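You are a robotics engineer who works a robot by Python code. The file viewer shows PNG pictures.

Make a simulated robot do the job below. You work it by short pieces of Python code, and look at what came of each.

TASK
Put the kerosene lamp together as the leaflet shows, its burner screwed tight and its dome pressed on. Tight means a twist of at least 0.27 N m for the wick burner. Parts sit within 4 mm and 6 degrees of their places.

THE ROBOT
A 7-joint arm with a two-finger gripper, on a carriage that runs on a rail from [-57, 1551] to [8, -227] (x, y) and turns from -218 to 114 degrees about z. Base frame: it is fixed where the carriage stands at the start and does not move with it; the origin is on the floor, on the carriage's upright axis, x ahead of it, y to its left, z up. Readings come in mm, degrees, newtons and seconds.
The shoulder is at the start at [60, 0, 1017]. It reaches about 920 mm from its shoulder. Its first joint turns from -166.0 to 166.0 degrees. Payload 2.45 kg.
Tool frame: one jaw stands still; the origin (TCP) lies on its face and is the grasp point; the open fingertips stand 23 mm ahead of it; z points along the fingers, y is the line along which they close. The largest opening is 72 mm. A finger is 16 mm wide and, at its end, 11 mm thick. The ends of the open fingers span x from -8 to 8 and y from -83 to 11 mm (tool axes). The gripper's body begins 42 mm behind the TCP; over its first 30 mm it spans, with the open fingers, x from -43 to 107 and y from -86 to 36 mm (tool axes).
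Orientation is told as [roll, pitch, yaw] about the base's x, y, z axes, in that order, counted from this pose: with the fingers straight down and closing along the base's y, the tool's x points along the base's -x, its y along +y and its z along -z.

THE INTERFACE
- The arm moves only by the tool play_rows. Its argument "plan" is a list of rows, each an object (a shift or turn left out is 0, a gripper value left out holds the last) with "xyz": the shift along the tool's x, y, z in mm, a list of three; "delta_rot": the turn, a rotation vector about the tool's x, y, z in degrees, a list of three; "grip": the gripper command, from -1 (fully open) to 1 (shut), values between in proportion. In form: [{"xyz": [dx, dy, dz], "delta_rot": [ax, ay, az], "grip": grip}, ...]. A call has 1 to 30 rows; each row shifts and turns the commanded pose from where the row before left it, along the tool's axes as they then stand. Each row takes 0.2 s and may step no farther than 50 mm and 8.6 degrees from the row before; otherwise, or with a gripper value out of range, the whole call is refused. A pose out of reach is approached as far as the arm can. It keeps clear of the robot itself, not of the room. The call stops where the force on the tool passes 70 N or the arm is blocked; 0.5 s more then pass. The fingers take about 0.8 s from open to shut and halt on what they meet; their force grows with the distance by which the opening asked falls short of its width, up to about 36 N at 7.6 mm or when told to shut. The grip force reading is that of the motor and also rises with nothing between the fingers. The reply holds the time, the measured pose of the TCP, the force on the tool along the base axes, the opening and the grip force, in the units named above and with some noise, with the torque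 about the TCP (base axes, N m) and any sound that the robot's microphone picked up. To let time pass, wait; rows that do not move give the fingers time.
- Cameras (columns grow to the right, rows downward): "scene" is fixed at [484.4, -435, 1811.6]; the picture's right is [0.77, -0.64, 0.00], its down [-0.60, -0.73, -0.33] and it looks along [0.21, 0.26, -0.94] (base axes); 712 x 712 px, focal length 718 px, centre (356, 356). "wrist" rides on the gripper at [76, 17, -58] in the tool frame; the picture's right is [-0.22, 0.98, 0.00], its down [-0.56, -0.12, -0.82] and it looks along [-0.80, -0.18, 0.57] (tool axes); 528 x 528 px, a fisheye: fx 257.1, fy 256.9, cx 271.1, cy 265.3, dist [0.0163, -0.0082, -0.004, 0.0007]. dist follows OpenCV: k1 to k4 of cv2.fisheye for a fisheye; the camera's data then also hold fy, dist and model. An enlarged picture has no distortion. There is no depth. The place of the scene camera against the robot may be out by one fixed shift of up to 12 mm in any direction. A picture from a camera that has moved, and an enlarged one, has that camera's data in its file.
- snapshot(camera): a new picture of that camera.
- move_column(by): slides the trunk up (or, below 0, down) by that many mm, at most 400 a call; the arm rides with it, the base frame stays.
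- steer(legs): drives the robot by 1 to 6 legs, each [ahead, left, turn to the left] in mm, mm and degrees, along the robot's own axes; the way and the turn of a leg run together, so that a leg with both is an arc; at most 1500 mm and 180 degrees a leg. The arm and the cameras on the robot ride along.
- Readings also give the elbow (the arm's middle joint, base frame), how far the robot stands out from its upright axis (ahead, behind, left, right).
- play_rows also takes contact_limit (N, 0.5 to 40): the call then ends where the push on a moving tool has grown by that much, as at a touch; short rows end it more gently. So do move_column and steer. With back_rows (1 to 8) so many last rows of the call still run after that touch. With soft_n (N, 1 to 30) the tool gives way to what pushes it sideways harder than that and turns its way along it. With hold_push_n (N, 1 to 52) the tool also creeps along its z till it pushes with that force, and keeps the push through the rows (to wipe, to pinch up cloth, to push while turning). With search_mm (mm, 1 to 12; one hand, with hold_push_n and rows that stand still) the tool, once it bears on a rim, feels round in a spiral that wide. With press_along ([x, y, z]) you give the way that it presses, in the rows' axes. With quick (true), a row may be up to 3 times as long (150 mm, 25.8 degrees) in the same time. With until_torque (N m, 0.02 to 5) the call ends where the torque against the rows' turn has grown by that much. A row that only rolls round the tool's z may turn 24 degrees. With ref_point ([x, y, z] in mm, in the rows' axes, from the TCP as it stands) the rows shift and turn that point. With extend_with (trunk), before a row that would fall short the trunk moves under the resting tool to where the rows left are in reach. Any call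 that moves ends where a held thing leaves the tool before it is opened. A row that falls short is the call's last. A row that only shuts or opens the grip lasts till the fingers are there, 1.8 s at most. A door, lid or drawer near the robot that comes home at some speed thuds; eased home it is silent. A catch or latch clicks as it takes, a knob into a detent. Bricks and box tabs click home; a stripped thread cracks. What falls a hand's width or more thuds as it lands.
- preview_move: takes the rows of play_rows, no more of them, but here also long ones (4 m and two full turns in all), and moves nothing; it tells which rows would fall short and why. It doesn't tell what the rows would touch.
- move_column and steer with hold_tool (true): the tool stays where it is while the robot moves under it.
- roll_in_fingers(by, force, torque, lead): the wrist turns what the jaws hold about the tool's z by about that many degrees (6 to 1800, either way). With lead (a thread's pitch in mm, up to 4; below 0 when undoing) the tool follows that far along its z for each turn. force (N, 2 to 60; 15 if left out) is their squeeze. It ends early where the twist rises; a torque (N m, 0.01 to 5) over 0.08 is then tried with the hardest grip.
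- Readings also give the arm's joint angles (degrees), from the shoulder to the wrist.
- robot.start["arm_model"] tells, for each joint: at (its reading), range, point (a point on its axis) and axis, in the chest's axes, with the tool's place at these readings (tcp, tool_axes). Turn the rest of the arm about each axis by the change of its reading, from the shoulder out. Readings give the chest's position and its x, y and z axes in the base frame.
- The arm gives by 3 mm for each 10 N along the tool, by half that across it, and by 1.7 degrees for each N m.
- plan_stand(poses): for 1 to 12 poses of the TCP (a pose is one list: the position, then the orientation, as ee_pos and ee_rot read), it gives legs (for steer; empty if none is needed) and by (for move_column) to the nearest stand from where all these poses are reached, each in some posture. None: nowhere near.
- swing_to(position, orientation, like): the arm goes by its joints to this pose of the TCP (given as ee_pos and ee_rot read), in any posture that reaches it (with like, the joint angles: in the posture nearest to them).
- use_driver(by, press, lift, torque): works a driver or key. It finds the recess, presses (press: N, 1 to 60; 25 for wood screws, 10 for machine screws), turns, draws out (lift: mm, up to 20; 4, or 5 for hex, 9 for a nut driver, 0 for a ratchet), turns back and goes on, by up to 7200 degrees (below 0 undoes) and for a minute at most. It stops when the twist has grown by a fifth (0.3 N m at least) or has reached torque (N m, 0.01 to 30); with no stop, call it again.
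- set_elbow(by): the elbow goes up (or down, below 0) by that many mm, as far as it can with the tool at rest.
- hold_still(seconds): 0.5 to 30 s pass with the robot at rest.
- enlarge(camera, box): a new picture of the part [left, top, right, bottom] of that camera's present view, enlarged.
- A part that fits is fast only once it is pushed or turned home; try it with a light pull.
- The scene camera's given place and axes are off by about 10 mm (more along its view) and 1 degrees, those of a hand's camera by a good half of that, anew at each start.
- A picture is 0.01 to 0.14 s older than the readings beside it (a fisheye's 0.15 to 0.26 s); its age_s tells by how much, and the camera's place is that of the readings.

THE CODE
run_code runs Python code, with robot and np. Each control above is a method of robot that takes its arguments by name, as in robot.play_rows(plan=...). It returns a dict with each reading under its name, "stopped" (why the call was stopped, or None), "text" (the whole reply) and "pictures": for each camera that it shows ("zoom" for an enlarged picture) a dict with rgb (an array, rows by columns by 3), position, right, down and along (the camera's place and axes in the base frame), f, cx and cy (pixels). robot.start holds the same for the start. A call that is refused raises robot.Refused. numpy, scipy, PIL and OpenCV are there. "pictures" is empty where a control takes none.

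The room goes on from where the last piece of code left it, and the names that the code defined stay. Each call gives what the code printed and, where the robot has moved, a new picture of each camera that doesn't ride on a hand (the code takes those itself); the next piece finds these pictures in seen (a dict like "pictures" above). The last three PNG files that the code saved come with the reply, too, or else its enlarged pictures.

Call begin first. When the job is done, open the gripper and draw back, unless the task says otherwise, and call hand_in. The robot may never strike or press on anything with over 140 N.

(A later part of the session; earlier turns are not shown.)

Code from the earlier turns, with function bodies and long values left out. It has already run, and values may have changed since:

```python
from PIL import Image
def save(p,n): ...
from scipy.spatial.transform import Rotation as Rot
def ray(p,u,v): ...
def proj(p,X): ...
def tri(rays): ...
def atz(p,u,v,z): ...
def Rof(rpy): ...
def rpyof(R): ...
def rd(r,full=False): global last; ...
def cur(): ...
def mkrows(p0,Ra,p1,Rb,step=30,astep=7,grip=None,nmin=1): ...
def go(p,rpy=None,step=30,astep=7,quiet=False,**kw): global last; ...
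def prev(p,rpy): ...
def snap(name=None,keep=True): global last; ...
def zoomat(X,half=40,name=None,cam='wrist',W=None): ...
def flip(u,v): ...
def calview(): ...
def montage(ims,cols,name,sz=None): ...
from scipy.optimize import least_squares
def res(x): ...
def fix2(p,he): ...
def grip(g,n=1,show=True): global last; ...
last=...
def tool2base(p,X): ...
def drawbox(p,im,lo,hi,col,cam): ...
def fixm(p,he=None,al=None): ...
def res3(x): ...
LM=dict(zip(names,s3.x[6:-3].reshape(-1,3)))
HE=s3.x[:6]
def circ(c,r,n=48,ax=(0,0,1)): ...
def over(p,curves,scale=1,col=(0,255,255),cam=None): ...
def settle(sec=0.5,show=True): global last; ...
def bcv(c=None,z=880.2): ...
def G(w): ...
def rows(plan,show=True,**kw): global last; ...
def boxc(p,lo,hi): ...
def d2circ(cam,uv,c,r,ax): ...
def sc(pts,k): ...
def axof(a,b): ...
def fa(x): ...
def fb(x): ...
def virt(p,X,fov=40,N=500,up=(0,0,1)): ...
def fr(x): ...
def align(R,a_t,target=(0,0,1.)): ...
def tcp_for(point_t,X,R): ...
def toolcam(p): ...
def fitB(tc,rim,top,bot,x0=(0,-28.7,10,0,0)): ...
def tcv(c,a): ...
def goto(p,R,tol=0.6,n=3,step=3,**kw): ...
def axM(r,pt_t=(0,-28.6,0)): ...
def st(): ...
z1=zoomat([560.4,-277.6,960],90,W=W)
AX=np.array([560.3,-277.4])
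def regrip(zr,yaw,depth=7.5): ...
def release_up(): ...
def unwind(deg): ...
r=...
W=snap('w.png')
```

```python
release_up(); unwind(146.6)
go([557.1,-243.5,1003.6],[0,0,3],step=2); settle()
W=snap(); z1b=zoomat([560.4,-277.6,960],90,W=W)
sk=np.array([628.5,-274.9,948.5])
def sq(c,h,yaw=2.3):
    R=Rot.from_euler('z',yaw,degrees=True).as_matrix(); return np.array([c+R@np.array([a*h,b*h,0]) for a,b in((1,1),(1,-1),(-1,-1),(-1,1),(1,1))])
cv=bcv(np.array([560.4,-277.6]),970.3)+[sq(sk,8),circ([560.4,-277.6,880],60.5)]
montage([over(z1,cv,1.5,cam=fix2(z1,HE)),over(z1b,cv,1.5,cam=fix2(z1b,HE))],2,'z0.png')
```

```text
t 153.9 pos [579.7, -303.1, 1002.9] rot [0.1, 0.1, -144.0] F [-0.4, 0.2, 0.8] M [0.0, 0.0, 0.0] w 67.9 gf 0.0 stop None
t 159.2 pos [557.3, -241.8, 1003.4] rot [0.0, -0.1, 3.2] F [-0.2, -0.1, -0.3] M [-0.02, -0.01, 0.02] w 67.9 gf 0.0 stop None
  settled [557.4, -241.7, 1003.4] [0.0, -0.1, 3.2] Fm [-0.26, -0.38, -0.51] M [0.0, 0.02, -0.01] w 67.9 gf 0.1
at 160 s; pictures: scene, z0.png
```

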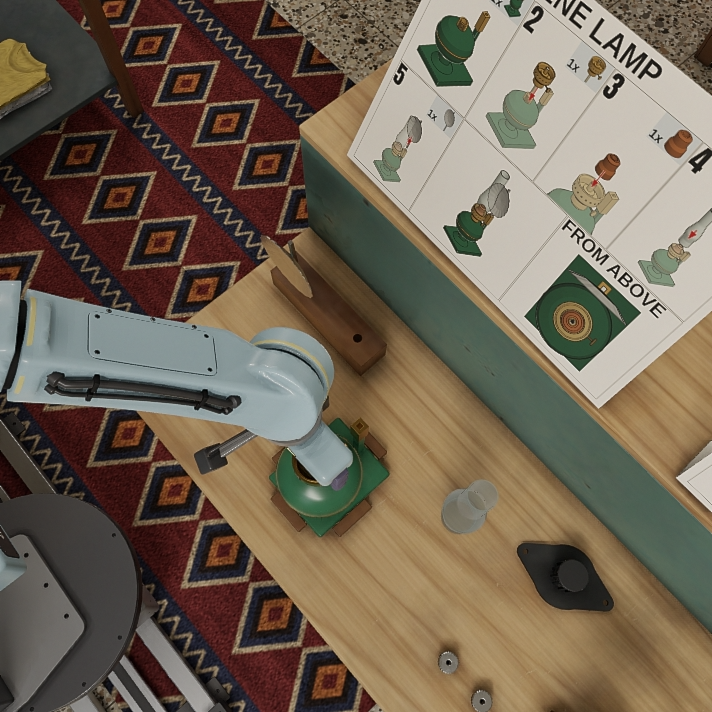

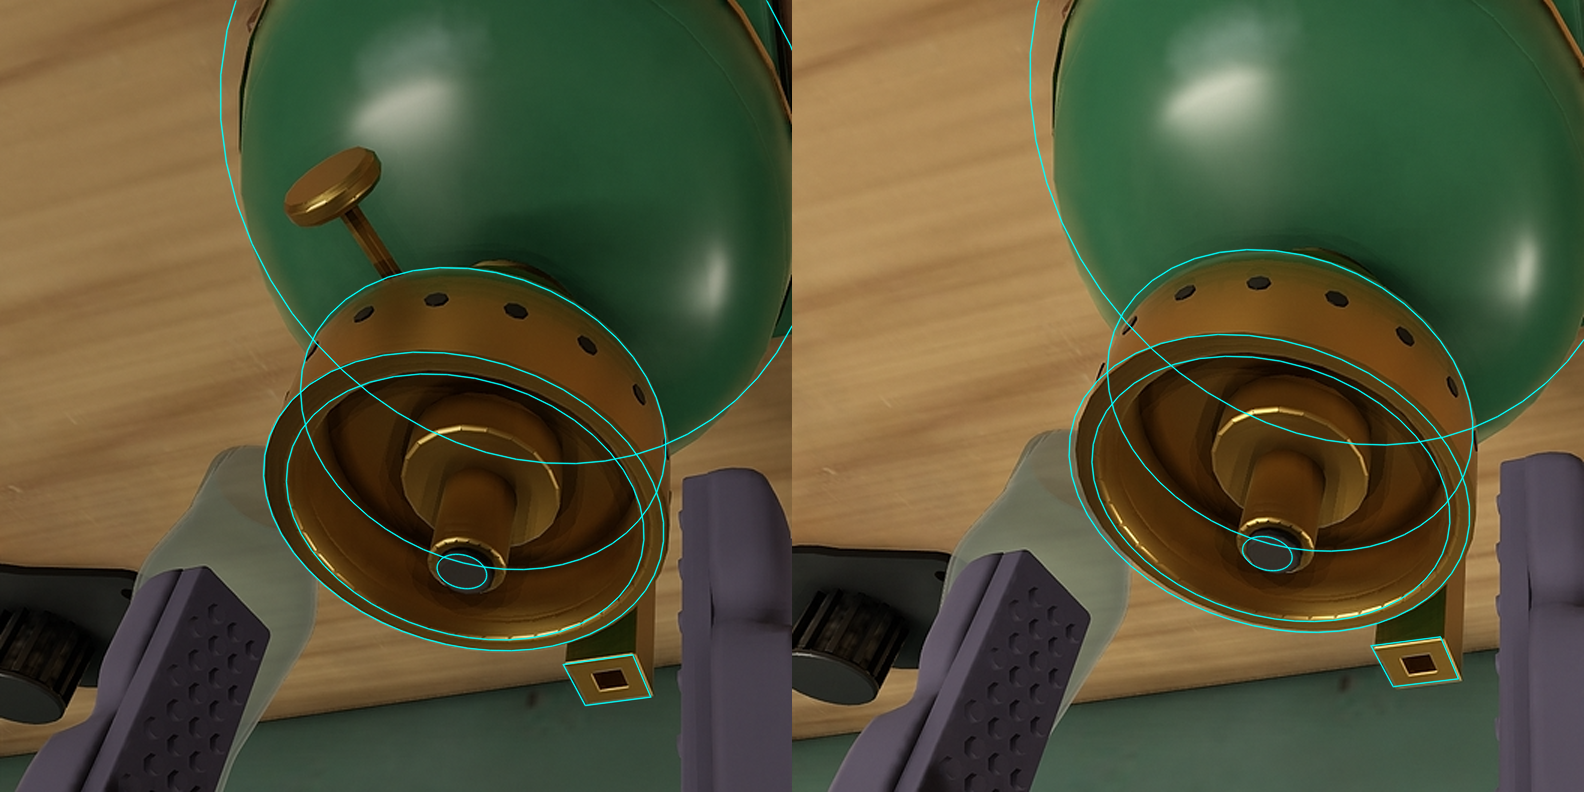

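```python
regrip(969.2,3)
r=robot.roll_in_fingers(by=360,force=20,torque=0.2,lead=2); rd(r,True); st()
W=snap('w.png')
```

```text
goto [558.2, -249.5, 975.0] [0.2, 0.1, 3.0] err [-0.57 -1.36 -1.7 ] Fm [-0.75, 1.23, -0.11] w 67.9 gf 0.0
  settled [558.2, -249.7, 975.0] [0.2, 0.0, 3.0] Fm [0.17, -0.8, -0.34] M [-0.01, -0.04, -0.01] w 55.5 gf 33.7
t 175.4 pos [560.4, -249.8, 976.4] rot [0.3, -0.2, -7.3] F [-0.4, 1.5, -0.7] M [0.0, -0.01, -0.04] w 70.3 gf 0.1 stop the twist at the wrist rose to the torque asked for
clock: 175.4
ee_pos: [560.4, -249.8, 976.4]
ee_rot: [0.3, -0.2, -7.3]
ft_force: [-0.4, 1.5, -0.7]
mean force: [0.55, 1.29, -0.47]
moment: [0.0, -0.01, -0.04]
grip_width: 70.3
gripper_force: 0.1
joint angles: [11.9, 38.8, -23.0, 89.2, -0.1, 65.0, -50.7]
elbow: [334.1, -72.3, 1312.2]
trunk travel left (down, up): [-501.0, 89.0]
robot x, y, heading: [-1.9, -1.4, 0.1]
stands out: [624.0, 228.0, 1766.0, 442.0]
chest position: [-0.6, 0.3, 1018.9]
chest axes: [[1.0, 0.0, 0.0], [0.0, 1.0, -0.0001], [0.0, 0.0001, 1.0]]
fingers rolled: 2.0
strokes: 2
stopped: the twist at the wrist rose to the torque asked for
  axis at [ 556.79 -278.14  970.85] M about axis pt [-0.02 -0.01 -0.02]
at 175 s; pictures: scene, w.png
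```

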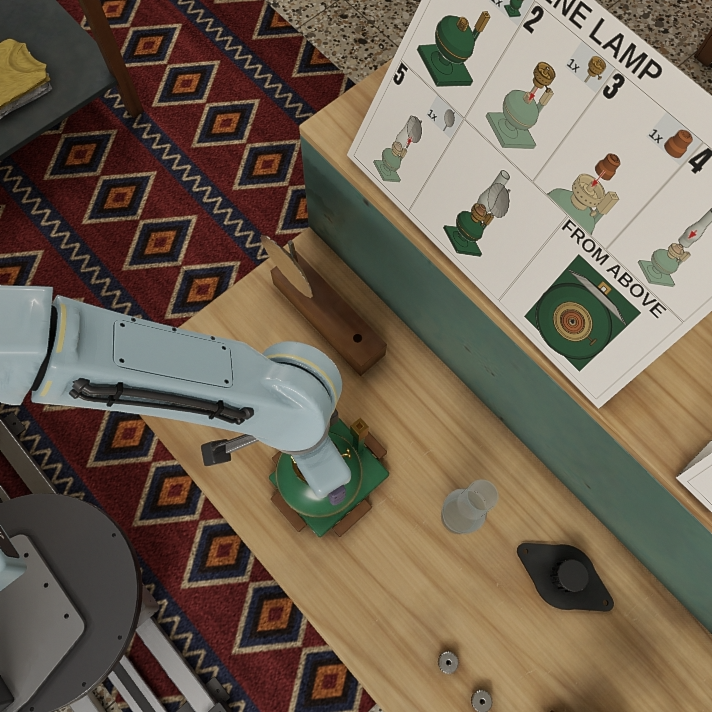

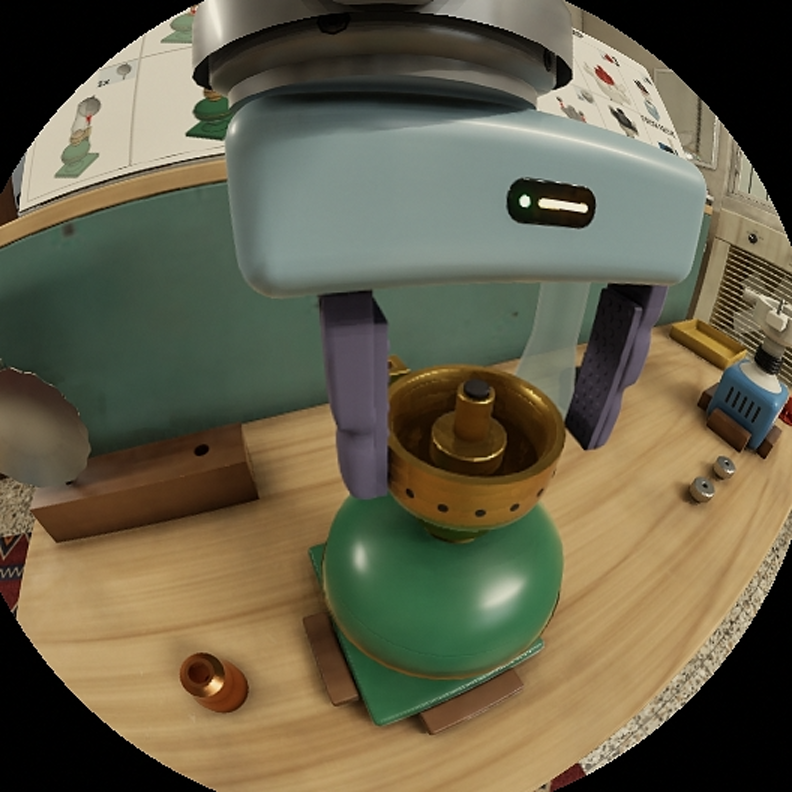

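```python
rows([{'xyz':[0,2,-1]},{'xyz':[0,2,-1]}],show=False); rows([{'xyz':[0,0,-8]}]*3)
regrip(969.2,20); st()
def avgM(n=3,sec=0.5):
    Ms=[];Fs=[]
    for i in range(n):
        r=settle(sec,show=False); Ms.append(axM(r)); Fs.append(r['mean force'])
    return np.mean(Ms,0),np.mean(Fs,0)
print(avgM())
for i in range(6):
    r=rows([{'delta_rot':[0,0,1]}]*2,ref_point=[0,-28,0],show=False)
    M,F=avgM(); print(last['ee_pos'],last['ee_rot'],M,F)
    if M[2]>0.2: break
```

```text
t 177.2 pos [560.3, -244.3, 1003.8] rot [0.3, -0.2, -7.3] F [-0.4, 0.0, -0.1] M [0.0, 0.02, -0.02] w 70.3 gf 0.0 stop None
goto [550.1, -250.4, 977.5] [0.0, 0.0, 19.9] err [-0.18 -0.53  0.8 ] Fm [0.27, -0.1, -0.46] w 70.3 gf 0.0
  settled [551.1, -249.6, 977.3] [-0.1, 0.1, 19.9] Fm [1.51, -4.27, 0.06] M [0.04, -0.01, 0.04] w 55.5 gf 34.2
  axis at [ 560.83 -276.5   971.95] M about axis pt [ 0.05 -0.01  0.01]
(array([0.02, 0.03, 0.03]), array([ 1.57, -3.68, -0.04]))
[551.8, -251.1, 978.8] [-0.2, 0.0, 18.1] [0.04 0.02 0.08] [ 3.12 -2.89  0.05]
[552.1, -250.9, 977.9] [-0.2, -0.1, 16.1] [0.03 0.01 0.02] [ 2.99 -3.27  0.1 ]
[552.5, -250.6, 978.0] [-0.3, -0.2, 14.6] [ 0.02 -0.02  0.03] [ 5.01 -3.9   0.21]
[554.0, -249.8, 978.4] [-0.1, 0.0, 12.3] [0.01 0.05 0.05] [ 4.35 -2.06 -0.05]
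[554.5, -249.3, 978.5] [-0.4, -0.3, 10.1] [ 0.06 -0.02  0.07] [ 5.2  -3.95 -0.26]
[555.1, -248.5, 977.4] [-0.2, -0.3, 8.4] [-0.1  -0.16  0.07] [ 5.86 -3.68  0.04]
at 197 s; pictures: scene
```

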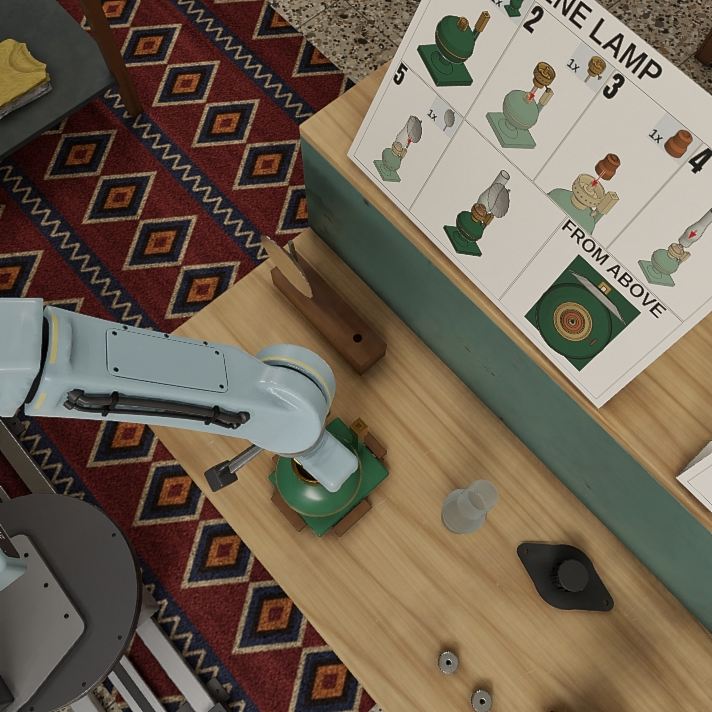

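```python
def relax(n=3,th=1.5,gain=0.15):
    for i in range(n):
        settle(show=False); F=np.array(last['mean force']);F[2]=0
        if np.linalg.norm(F)<th: break
        R=cur()[1]; rows([{'xyz':list(R.T@F*gain)}],show=False)
total=500+12
def turn(deg,stepdeg=6,lim=0.25,chunk=36,push=3):
    global total
    done=0
    while done<deg-1:
        d=min(chunk,deg-done); n=int(round(d/stepdeg))
        F=np.array(last['ft_force']);F[2]=0; sh=cur()[1].T@F*0.1/n
        y0=last['ee_rot'][2]
        r=rows([{'delta_rot':[0,0,d/n],'xyz':[float(sh[0]),float(sh[1]),0]}]*n,ref_point=[0,-28.2,0],hold_push_n=push,until_torque=lim,show=False)
        dy=(y0-r['ee_rot'][2]+180)%360-180; total+=dy; done+=d
        p,R=cur(); M=axM(r,(0,-28.2,0))
        print(round(total),'yaw',r['ee_rot'],'axis',p+R@[0,-28.2,0],'F',r['ft_force'],'M',M,r['stopped'], [l for l in r['text'].split('\n') if 'sound' in l or 'heard' in l])
        if r['stopped'] or M[2]>0.2: return False
    return True
relax(); print(last['mean force'])
ok=turn(150)
```

```text
[-0.33, 0.32, -0.33]
548 yaw [-0.3, -0.1, -27.8] axis [ 559.75 -277.84  976.75] F [0.8, 0.3, 3.3] M [0.08 0.03 0.01] None []
584 yaw [-0.1, -0.1, -64.1] axis [ 558.73 -277.02  977.35] F [-0.4, 0.9, 2.4] M [ 0.05 -0.02  0.03] None []
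620 yaw [-0.3, -0.1, -100.3] axis [ 558.95 -276.76  977.55] F [-0.6, 2.1, 1.1] M [0.16 0.09 0.08] None []
656 yaw [-0.1, -0.2, -136.0] axis [ 559.41 -277.31  977.55] F [-0.9, 2.0, 0.7] M [0.14 0.25 0.01] None []
662 yaw [-0.1, -0.1, -142.0] axis [ 559.24 -276.38  977.65] F [-0.4, 0.9, 2.1] M [0.14 0.19 0.06] None []
at 207 s; pictures: scene
```

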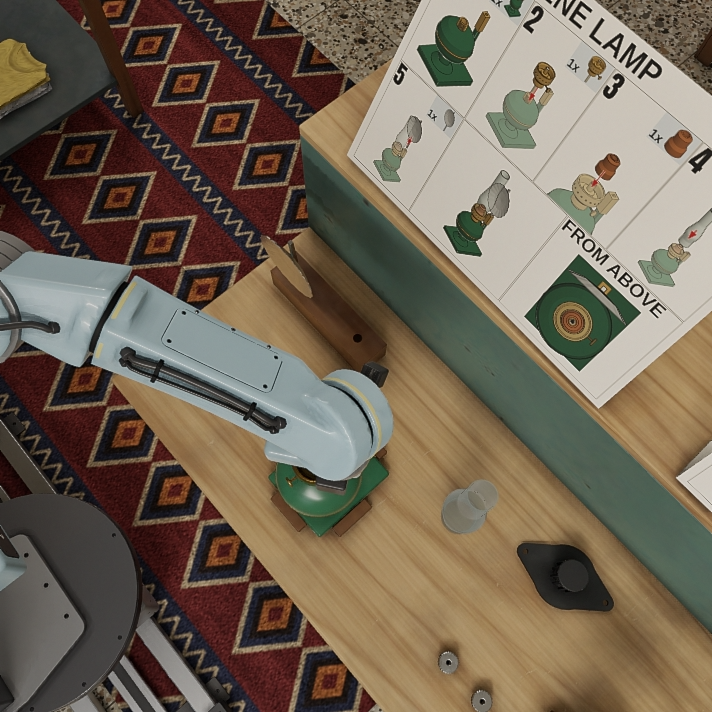

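```python
release_up(); unwind(145)
def sideview(name='z0.png',half=50,X=(560.4,-277.5,945)):
    go([490,-245,1010],[0,-10,0],step=20,quiet=True)
    go([470,-245,945],[0,-35,0],step=15,quiet=True); settle()
    W=snap(); z=zoomat(X,half,W=W); v=virt(z,X,24,900)
    return v
v=sideview()
def zr_curves(zr): return [circ([560.4,-277.5,zr],28.7),circ([560.4,-277.5,zr-42],17),circ([560.4,-277.5,918.7],13.5)]
Image.fromarray(over(v,zr_curves(968.4))).save('z0.png'); SV=[v]
```

```text
t 209.0 pos [578.7, -304.2, 1002.3] rot [0.5, 0.0, -142.1] F [0.7, 0.4, -0.6] M [0.01, 0.0, -0.02] w 67.6 gf 0.0 stop None
  settled [468.2, -246.1, 945.6] [0.4, -34.7, -0.2] Fm [-0.03, -0.07, -0.27] M [-0.02, -0.02, 0.04] w 67.6 gf 0.1
at 217 s; pictures: scene, z0.png
```

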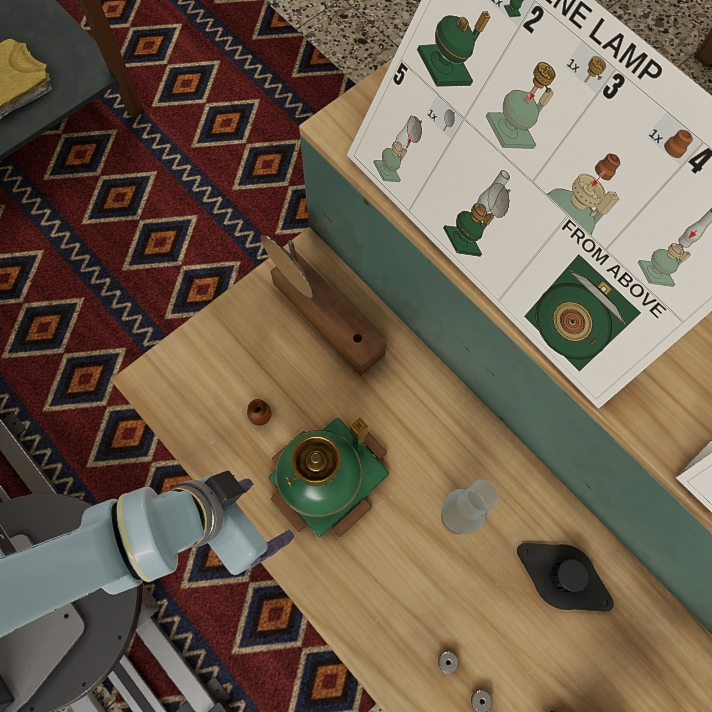

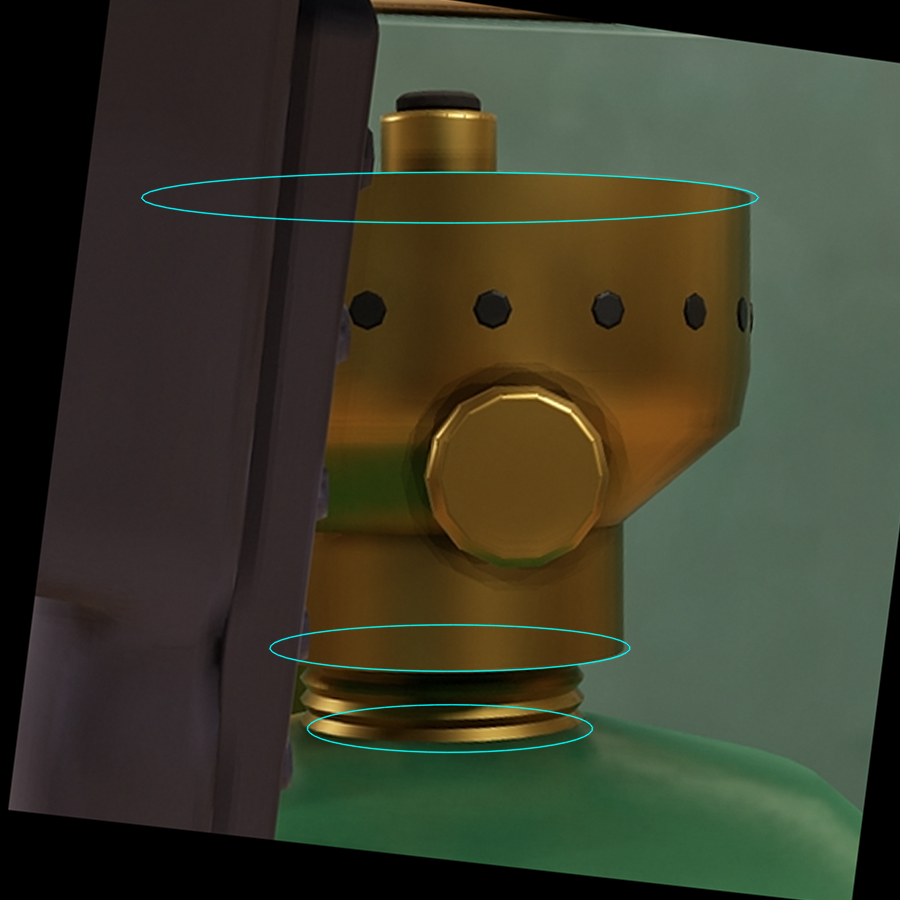

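```python
go([490,-245,1010],[0,-10,0],step=20,quiet=True); go([540,-250,1015],[0,0,30],step=20,quiet=True); go(tcp_for(np.array([0,-33.5,0]),[*AX,1005],Rof([0,0,76])),[0,0,76],step=10)
AX=np.array([559.9,-277.3])
zr=968.4
for k in range(2):
    regrip(zr,76); relax()
    t0=total; ok=turn(216); zr-=(total-t0)/360*2
    if not ok: break
    release_up(); unwind(216)
print(ok,zr)
```

```text
t 222.7 pos [526.4, -268.8, 1004.0] rot [0.0, 0.3, 76.2] F [-1.3, 0.0, -0.3] M [-0.01, 0.02, 0.03] w 67.6 gf 0.2 stop None
t 225.4 pos [527.7, -267.2, 976.9] rot [-0.1, 0.2, 76.2] F [-0.7, 0.8, 0.7] M [0.01, 0.01, -0.01] w 67.6 gf 0.0 stop stopped in row 6: the force on the tool changed by as much as was asked; the commanded pose now lies on the row's line, as far along as the tool got
goto [532.3, -269.9, 976.3] [0.4, -0.1, 76.1] err [0.83 0.31 0.4 ] Fm [-4.99, 1.86, 2.91] w 67.6 gf 0.1
  settled [532.5, -270.1, 976.2] [0.2, -0.3, 76.0] Fm [-2.43, 1.89, 2.56] M [-0.06, 0.03, -0.02] w 56.5 gf 34.2
698 yaw [0.3, -0.2, 40.1] axis [ 559.76 -276.47  975.45] F [1.3, 0.4, 2.5] M [ 0.04 -0.    0.03] None []
734 yaw [0.3, -0.1, 4.3] axis [ 560.11 -276.02  975.55] F [2.1, 0.6, 1.9] M [-0.13 -0.2   0.05] None []
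770 yaw [0.1, -0.1, -31.7] axis [ 559.58 -276.49  975.25] F [3.7, -1.0, 3.4] M [-0.11 -0.18  0.04] None []
806 yaw [0.0, 0.2, -67.9] axis [ 559.17 -277.21  975.  ] F [1.9, 0.1, 2.7] M [ 0.06 -0.09  0.07] None []
842 yaw [0.1, 0.2, -104.4] axis [ 559.19 -276.39  975.15] F [1.0, 0.4, 2.5] M [ 0.13 -0.24  0.07] None []
878 yaw [0.0, 0.3, -140.0] axis [ 559.57 -277.8   974.8 ] F [-1.8, 2.4, 1.9] M [-0.18 -0.24  0.05] None []
t 243.2 pos [580.2, -304.5, 998.0] rot [-0.4, 0.2, -139.9] F [-0.1, 1.1, -0.6] M [-0.02, 0.0, -0.01] w 67.7 gf 0.0 stop None
goto [530.3, -269.7, 974.6] [-0.1, 0.1, 76.0] err [-1.17  0.51 -0.1 ] Fm [0.13, 0.06, -0.09] w 67.7 gf 0.1
  settled [532.0, -270.4, 976.1] [-0.2, 0.2, 76.1] Fm [5.0, -0.94, 0.32] M [0.01, 0.04, -0.05] w 57.3 gf 33.9
914 yaw [-0.2, 0.2, 40.1] axis [ 558.86 -277.07  974.4 ] F [-0.6, -0.7, 3.5] M [0.08 0.1  0.03] None []
950 yaw [-0.2, 0.0, 4.2] axis [ 559.27 -275.42  972.9 ] F [-1.2, 2.7, 2.8] M [-0.05  0.13  0.07] None []
986 yaw [-0.1, -0.1, -31.9] axis [ 559.7  -276.84  974.55] F [-0.3, 1.7, 3.7] M [-0.07  0.16  0.08] None []
1022 yaw [-0.1, 0.0, -67.6] axis [ 559.63 -276.25  974.15] F [0.4, 2.4, 2.2] M [-0.15  0.16  0.08] None []
1057 yaw [-0.2, 0.0, -103.4] axis [ 560.37 -276.46  974.5 ] F [0.4, 0.5, 0.7] M [0.02 0.   0.09] stopped in row 6: the torque grew by the amount asked; the commanded pose is now the measured one []
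False 966.2033333333333
at 265 s; pictures: scene
```

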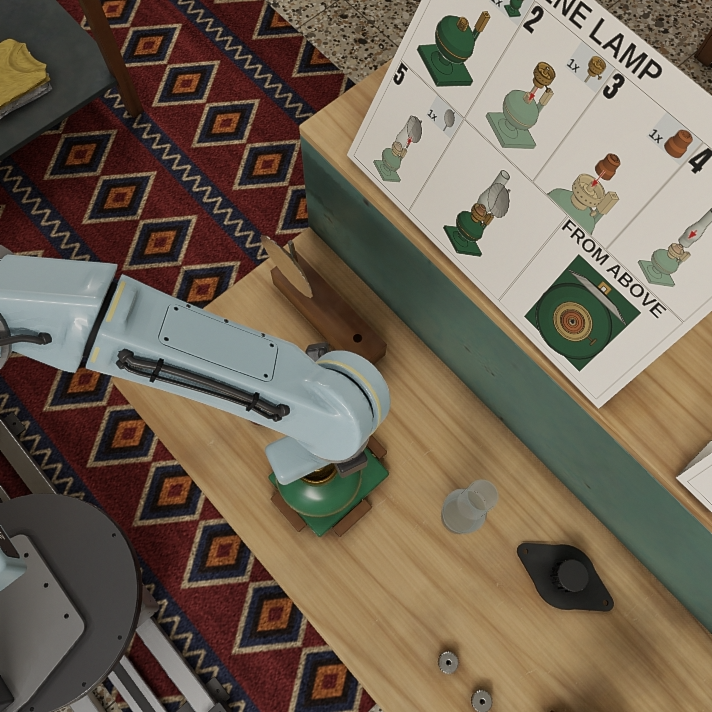

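```python
def creep(nmax,target,step=2):
    global total
    for i in range(nmax):
        F=np.array(last.get('mean force') or last['ft_force']);F[2]=0; sh=cur()[1].T@F*0.05
        y0=last['ee_rot'][2]
        r=rows([{'delta_rot':[0,0,step/2],'xyz':[float(sh[0]),float(sh[1]),0]}]*2,ref_point=[0,-28.4,0],show=False)
        snd=[l for l in r['text'].split('\n') if 'sound' in l or 'heard' in l]
        M,F=avgM(); total+=(y0-last['ee_rot'][2]+180)%360-180
        print(round(total,1),last['ee_pos'],last['ee_rot'],'M',M,'F',F,snd)
        if M[2]>target: return True
    return False
creep(8,0.2)
```

```text
1058.8 [587.6, -282.9, 973.8] [-0.2, 0.0, -104.8] M [ 0.01 -0.    0.33] F [-2.23  1.47  0.26] []
at 267 s; pictures: scene
```

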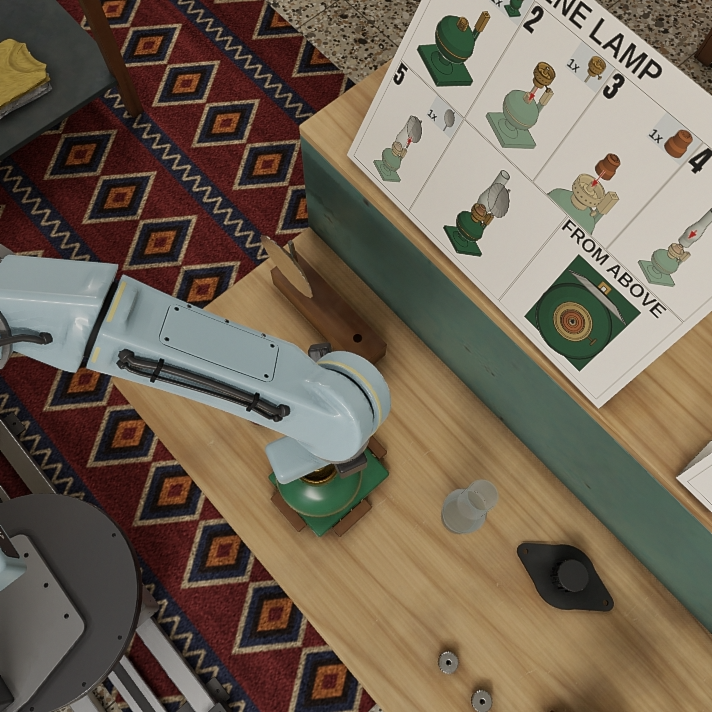

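```python
print(avgM(5))
creep(4,0.37,step=0.6)
print(avgM(6)); W=snap('w.png')
```

```text
(array([-0. , -0. ,  0.3]), array([-2.19,  1.46, -0.1 ]))
1059.4 [587.5, -283.2, 973.8] [-0.1, 0.0, -105.4] M [-0.01  0.01  0.35] F [-0.32 -0.42 -0.1 ] []
1059.8 [587.5, -283.8, 973.9] [0.0, 0.0, -105.8] M [-0.   -0.    0.31] F [0.39 0.05 0.06] []
1060.5 [587.4, -284.1, 973.9] [-0.1, 0.0, -106.5] M [-0.01  0.    0.38] F [2.14 1.52 0.29] []
(array([-0.  ,  0.01,  0.35]), array([2.21, 1.41, 0.23]))
at 279 s; pictures: scene, w.png
```

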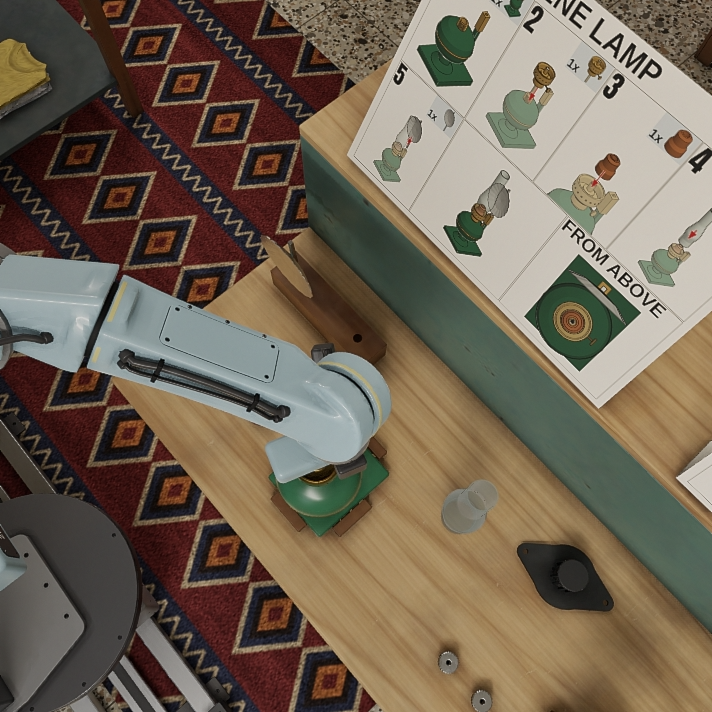

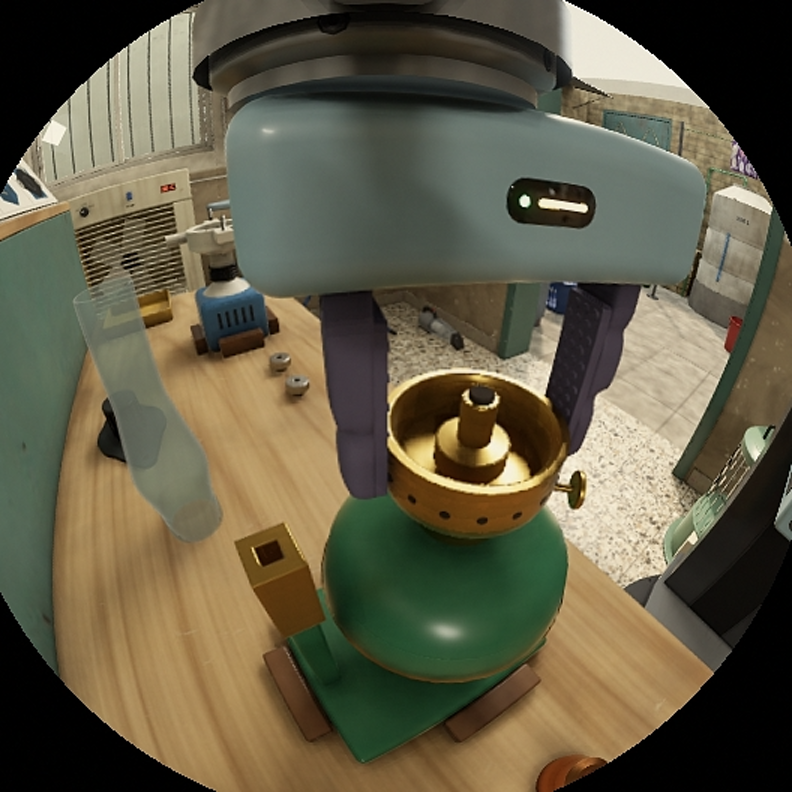

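```python
creep(2,0.39,step=0.8)
print(avgM(6))
# ease the wound-up arm, then open
rows([{'grip':G(68)}]); rows([{'xyz':[0,2.5,-1]},{'xyz':[0,2.5,-1]}],show=False); rows([{'xyz':[0,0,-10]}]*3)
unwind(108)
v=sideview(); Image.fromarray(over(v,zr_curves(966.2))).save('z0.png'); SV.append(v)
```

```text
1061.2 [586.2, -286.3, 973.4] [-0.2, 0.0, -107.3] M [-0.   -0.01  0.41] F [2.27 1.49 0.23] []
(array([-0.02, -0.01,  0.37]), array([2.11, 1.32, 0.3 ]))
t 284.3 pos [587.4, -285.8, 974.4] rot [-0.1, 0.2, -107.8] F [1.3, 0.8, -0.7] M [0.02, -0.02, 0.03] w 68.0 gf 0.1 stop None
t 286.0 pos [592.7, -285.5, 1006.2] rot [-0.1, 0.1, -107.8] F [0.1, -0.3, -0.1] M [0.0, 0.01, -0.01] w 68.0 gf 0.2 stop None
  settled [469.4, -243.4, 944.8] [0.3, -34.9, -0.2] Fm [-0.05, 0.33, -0.26] M [0.01, -0.02, -0.01] w 68.0 gf 0.0
at 294 s; pictures: scene, z0.png
```

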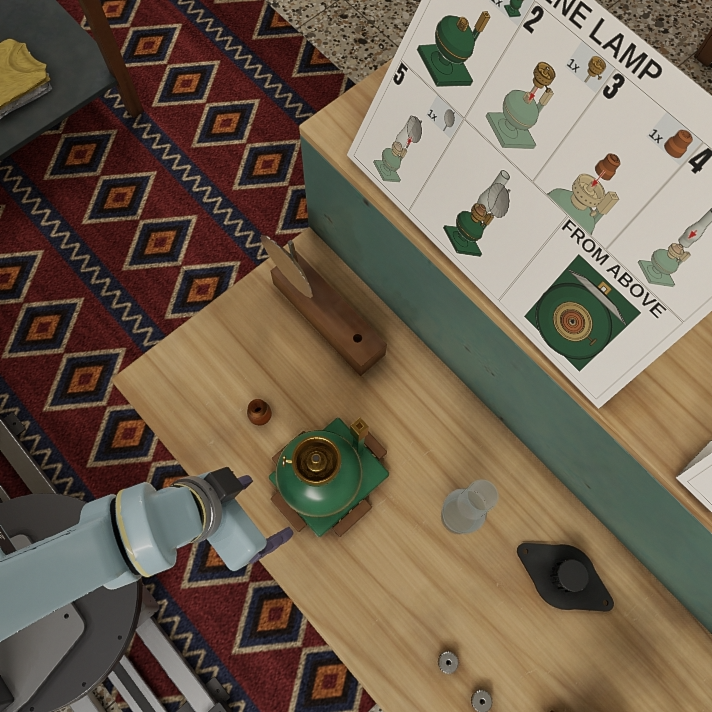

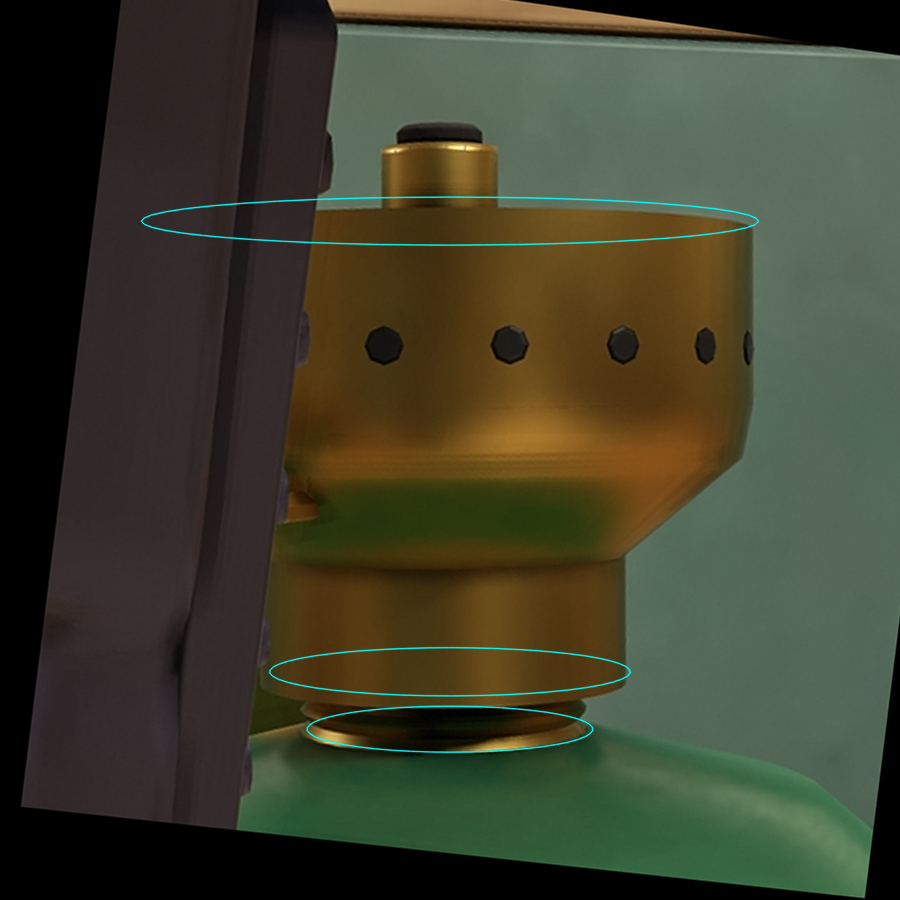

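```python
r=robot.enlarge(camera='scene',box=[540,140,650,250]); save(r['pictures']['zoom'],'z0.png')
r=robot.enlarge(camera='scene',box=[525,255,635,365]); save(r['pictures']['zoom'],'z1.png')
D=LM['dome']
go([470,-200,960],[0,-30,0],step=15); go([450,-110,900],[0,-25,0],step=15); settle()
W=snap(); zd=zoomat(D-[0,0,14],44,W=W); vd=virt(zd,D-[0,0,14],20,900); save(vd,'z2.png'); print(vd['position'])
```

```text
t 294.8 pos [469.2, -202.4, 960.7] rot [-0.1, -30.0, -0.2] F [0.7, 0.3, 0.5] M [-0.01, -0.03, 0.01] w 68.0 gf 0.0 stop None
t 296.9 pos [450.5, -106.8, 899.7] rot [-0.1, -24.8, 0.4] F [0.1, 0.2, -0.4] M [0.0, 0.03, 0.02] w 68.0 gf 0.1 stop None
  settled [450.5, -106.9, 899.8] [-0.1, -24.8, 0.4] Fm [-0.2, -0.08, 0.03] M [0.0, 0.0, 0.04] w 68.0 gf 0.0
[351.58 -89.72 924.26]
at 297 s; pictures: scene, z0.png, z1.png, z2.png
```

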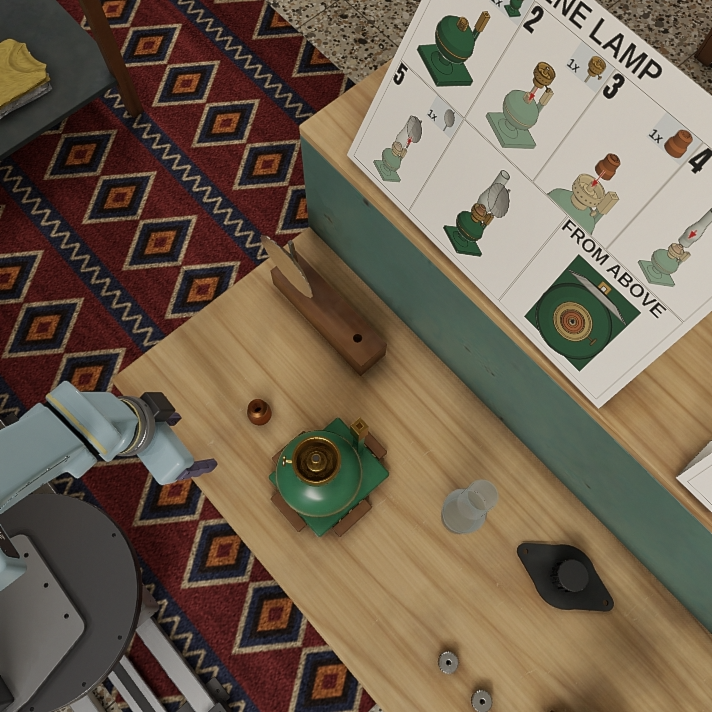

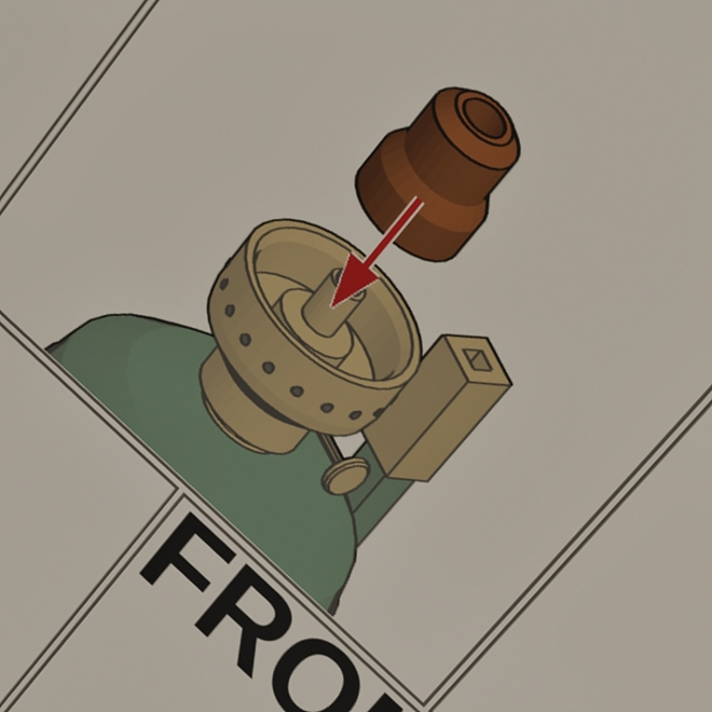

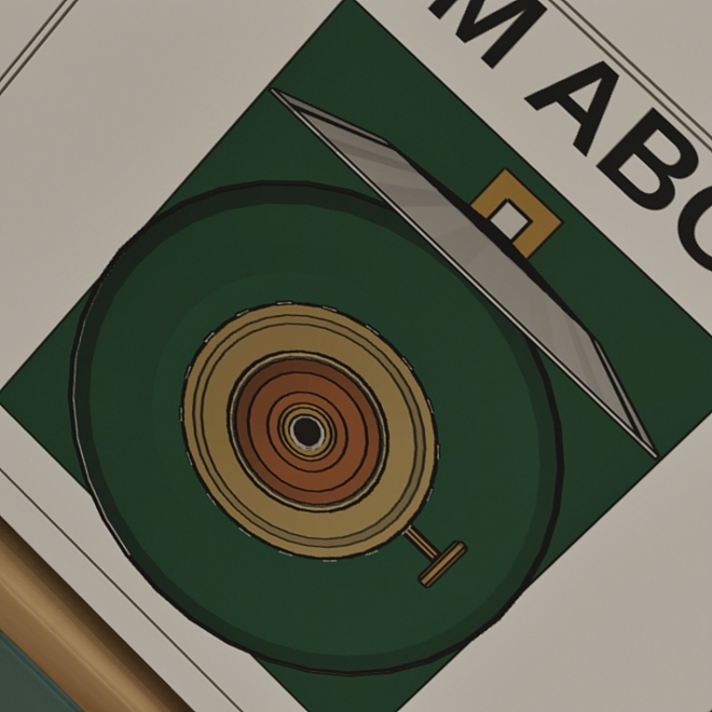

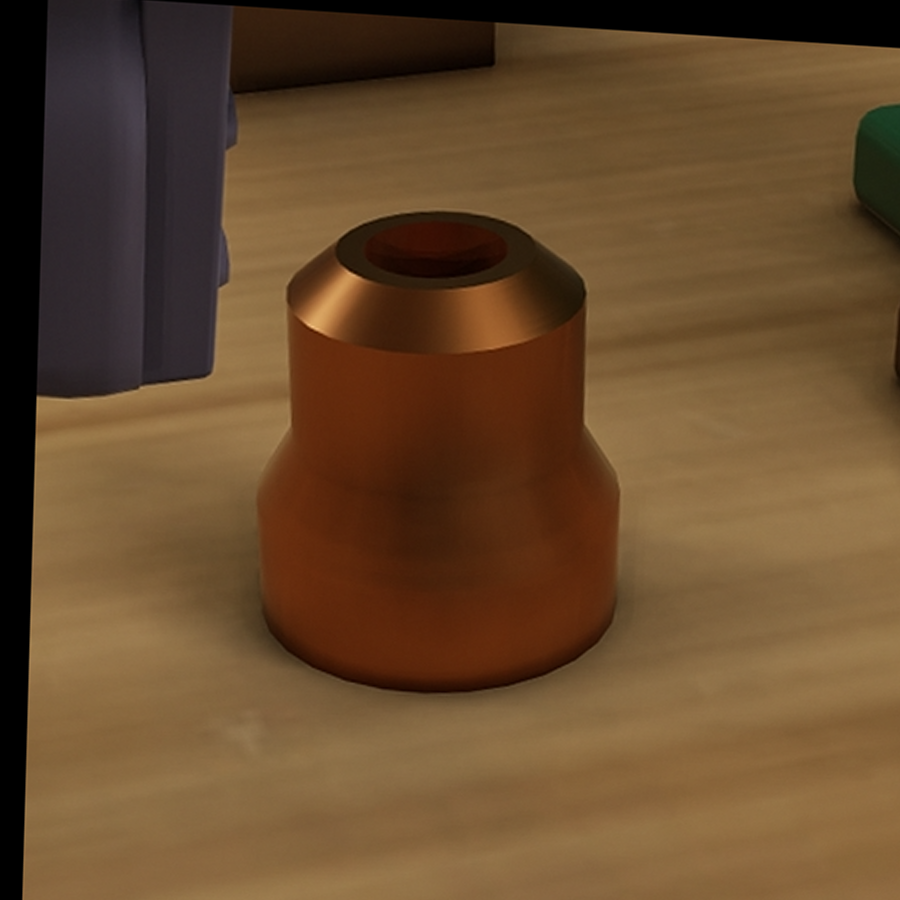

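```python
rows([{'grip':G(45)}])
go([500,-115,915],[0,-12,3],step=15); go([553,-120,895],[0,0,3],step=12); settle()
W=snap('w.png'); zd2=zoomat(D-[0,0,10],44,W=W); vd2=virt(zd2,D-[0,0,10],26,900); save(vd2,'z2.png'); print(vd2['position'])
```

```text
t 298.4 pos [450.6, -107.0, 899.8] rot [-0.1, -24.8, 0.4] F [1.0, 0.2, 0.4] M [-0.02, 0.01, -0.03] w 45.2 gf 0.0 stop None
t 299.8 pos [500.0, -115.2, 914.9] rot [-0.1, -12.5, 2.9] F [0.0, -0.3, 0.0] M [-0.02, 0.0, 0.03] w 45.2 gf 0.1 stop None
t 301.3 pos [552.5, -119.1, 892.7] rot [-0.2, 0.1, 2.8] F [0.1, -0.2, -0.5] M [0.01, -0.01, -0.04] w 45.2 gf 0.0 stop None
  settled [552.5, -119.3, 892.7] [-0.2, 0.1, 2.8] Fm [-0.02, 0.04, -0.57] M [0.0, -0.03, 0.05] w 45.2 gf 0.0
[ 472.37 -105.48  956.6 ]
at 302 s; pictures: scene, w.png, z2.png
```

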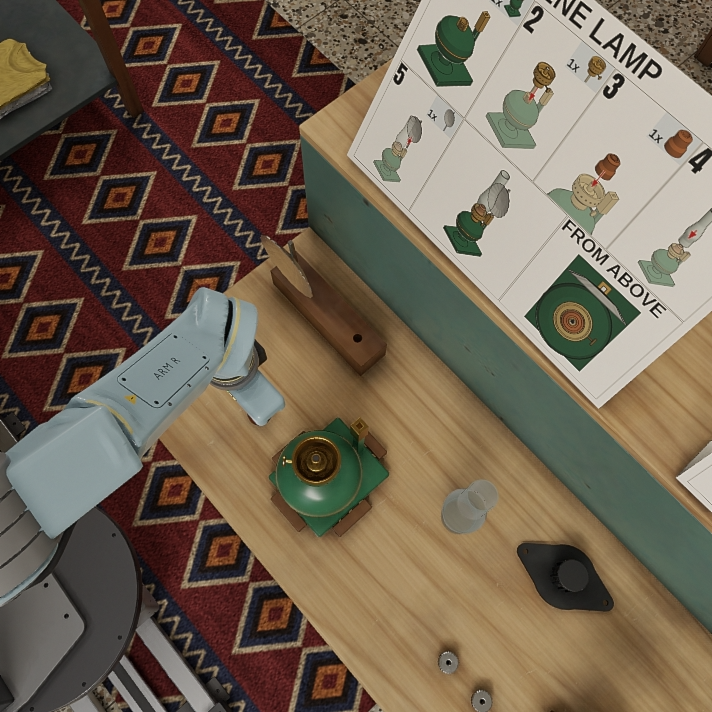

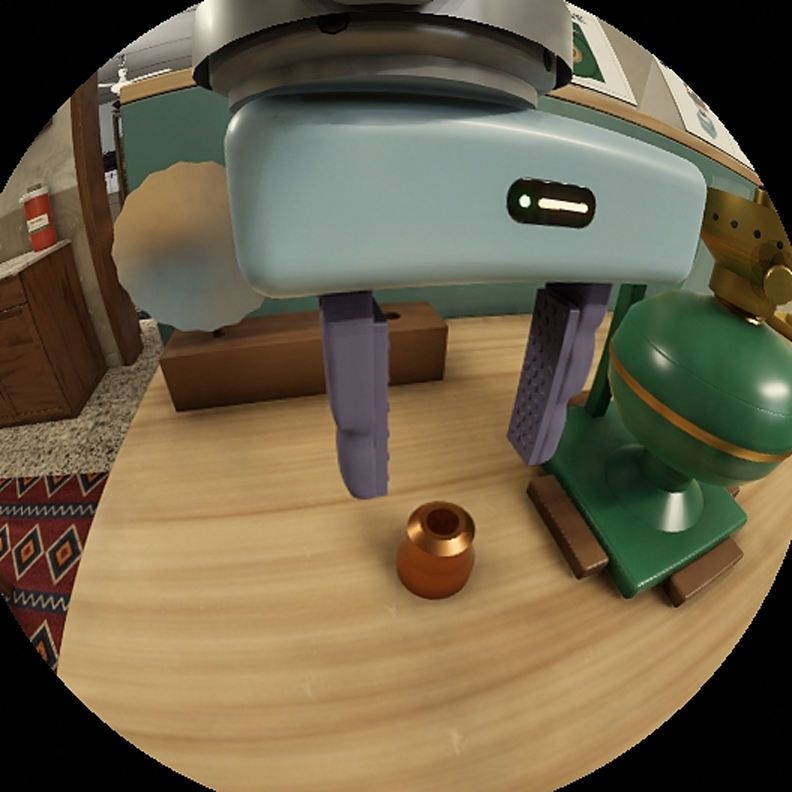

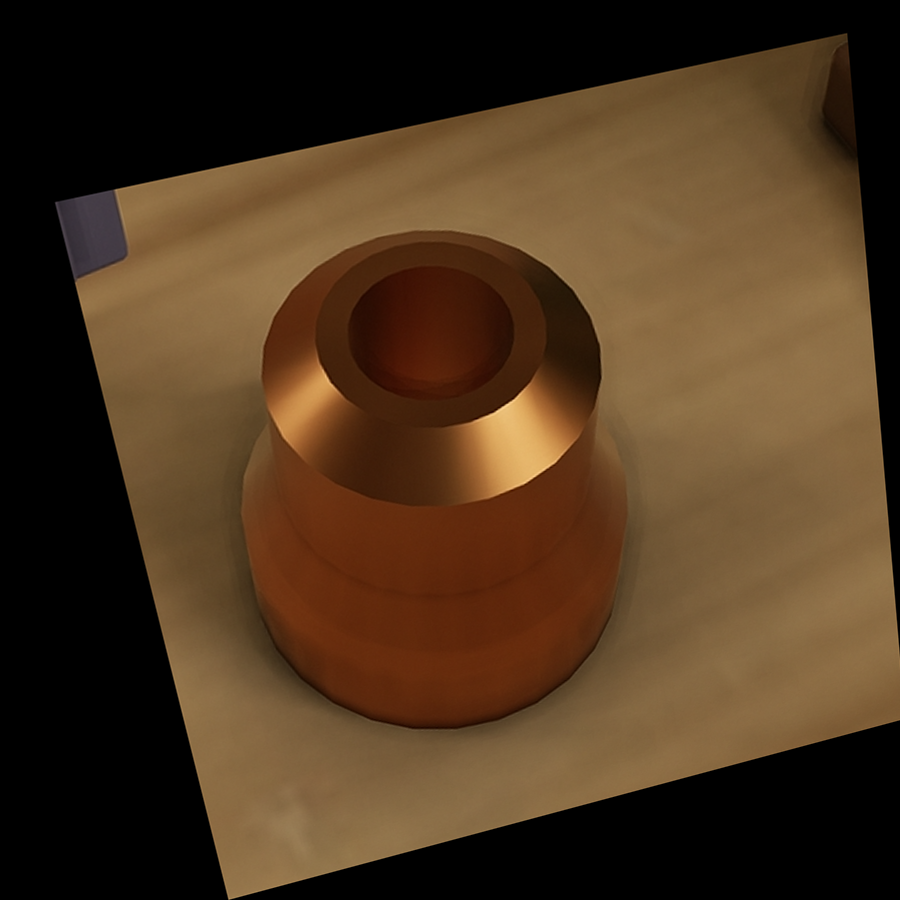

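```python
print(last['joint angles'],last['elbow'])
T1=[(336,249),(435,211),(535,249),(435,288)];T2=[(315,332),(431,241),(547,333),(431,427)]
S1=[(287,295),(436,353),(586,295),(350,341),(520,342)];S2=[(262,365),(431,231),(602,366),(431,506),(310,465),(555,463)]
B1=[(440,692),(330,674),(550,672),(270,635),(612,625)];B2=[(437,729),(340,707),(535,706),(280,655),(598,645)]
def fd(x):
    cx,cy,zt,rt,zs,rs,zb,rb=x;o=[]
    for v,T,S_,B in((vd,T1,S1,B1),(vd2,T2,S2,B2)):
        o+=[d2circ(v,np.array(T,float),[cx,cy,zt],rt,(0,0,1)),d2circ(v,np.array(S_,float),[cx,cy,zs],rs,(0,0,1)),d2circ(v,np.array(B,float),[cx,cy,zb],rb,(0,0,1))]
    return np.concatenate(o)
sd=least_squares(fd,[553,-143,836,9,832,13.5,800,16.5]);print(sd.x,np.abs(sd.fun).max())
cx,cy,zt,rt,zs,rs,zb,rb=sd.x
dcv=lambda c:[circ([*c,zt],rt),circ([*c,zs],rs),circ([*c,zs-14],rs),circ([*c,zb+13],rb),circ([*c,zb],rb)]
montage([over(vd,dcv((cx,cy))),over(vd2,dcv((cx,cy)))],2,'m0.png',700)
```

```text
[46.2, 49.0, 49.2, 104.8, 147.3, -58.5, -140.3] [305.3, -213.1, 1262.5]
[ 554.77 -143.18  834.86    8.95  830.87   13.47  798.94   17.15] 2.193546513754097
at 302 s; pictures: m0.png
```

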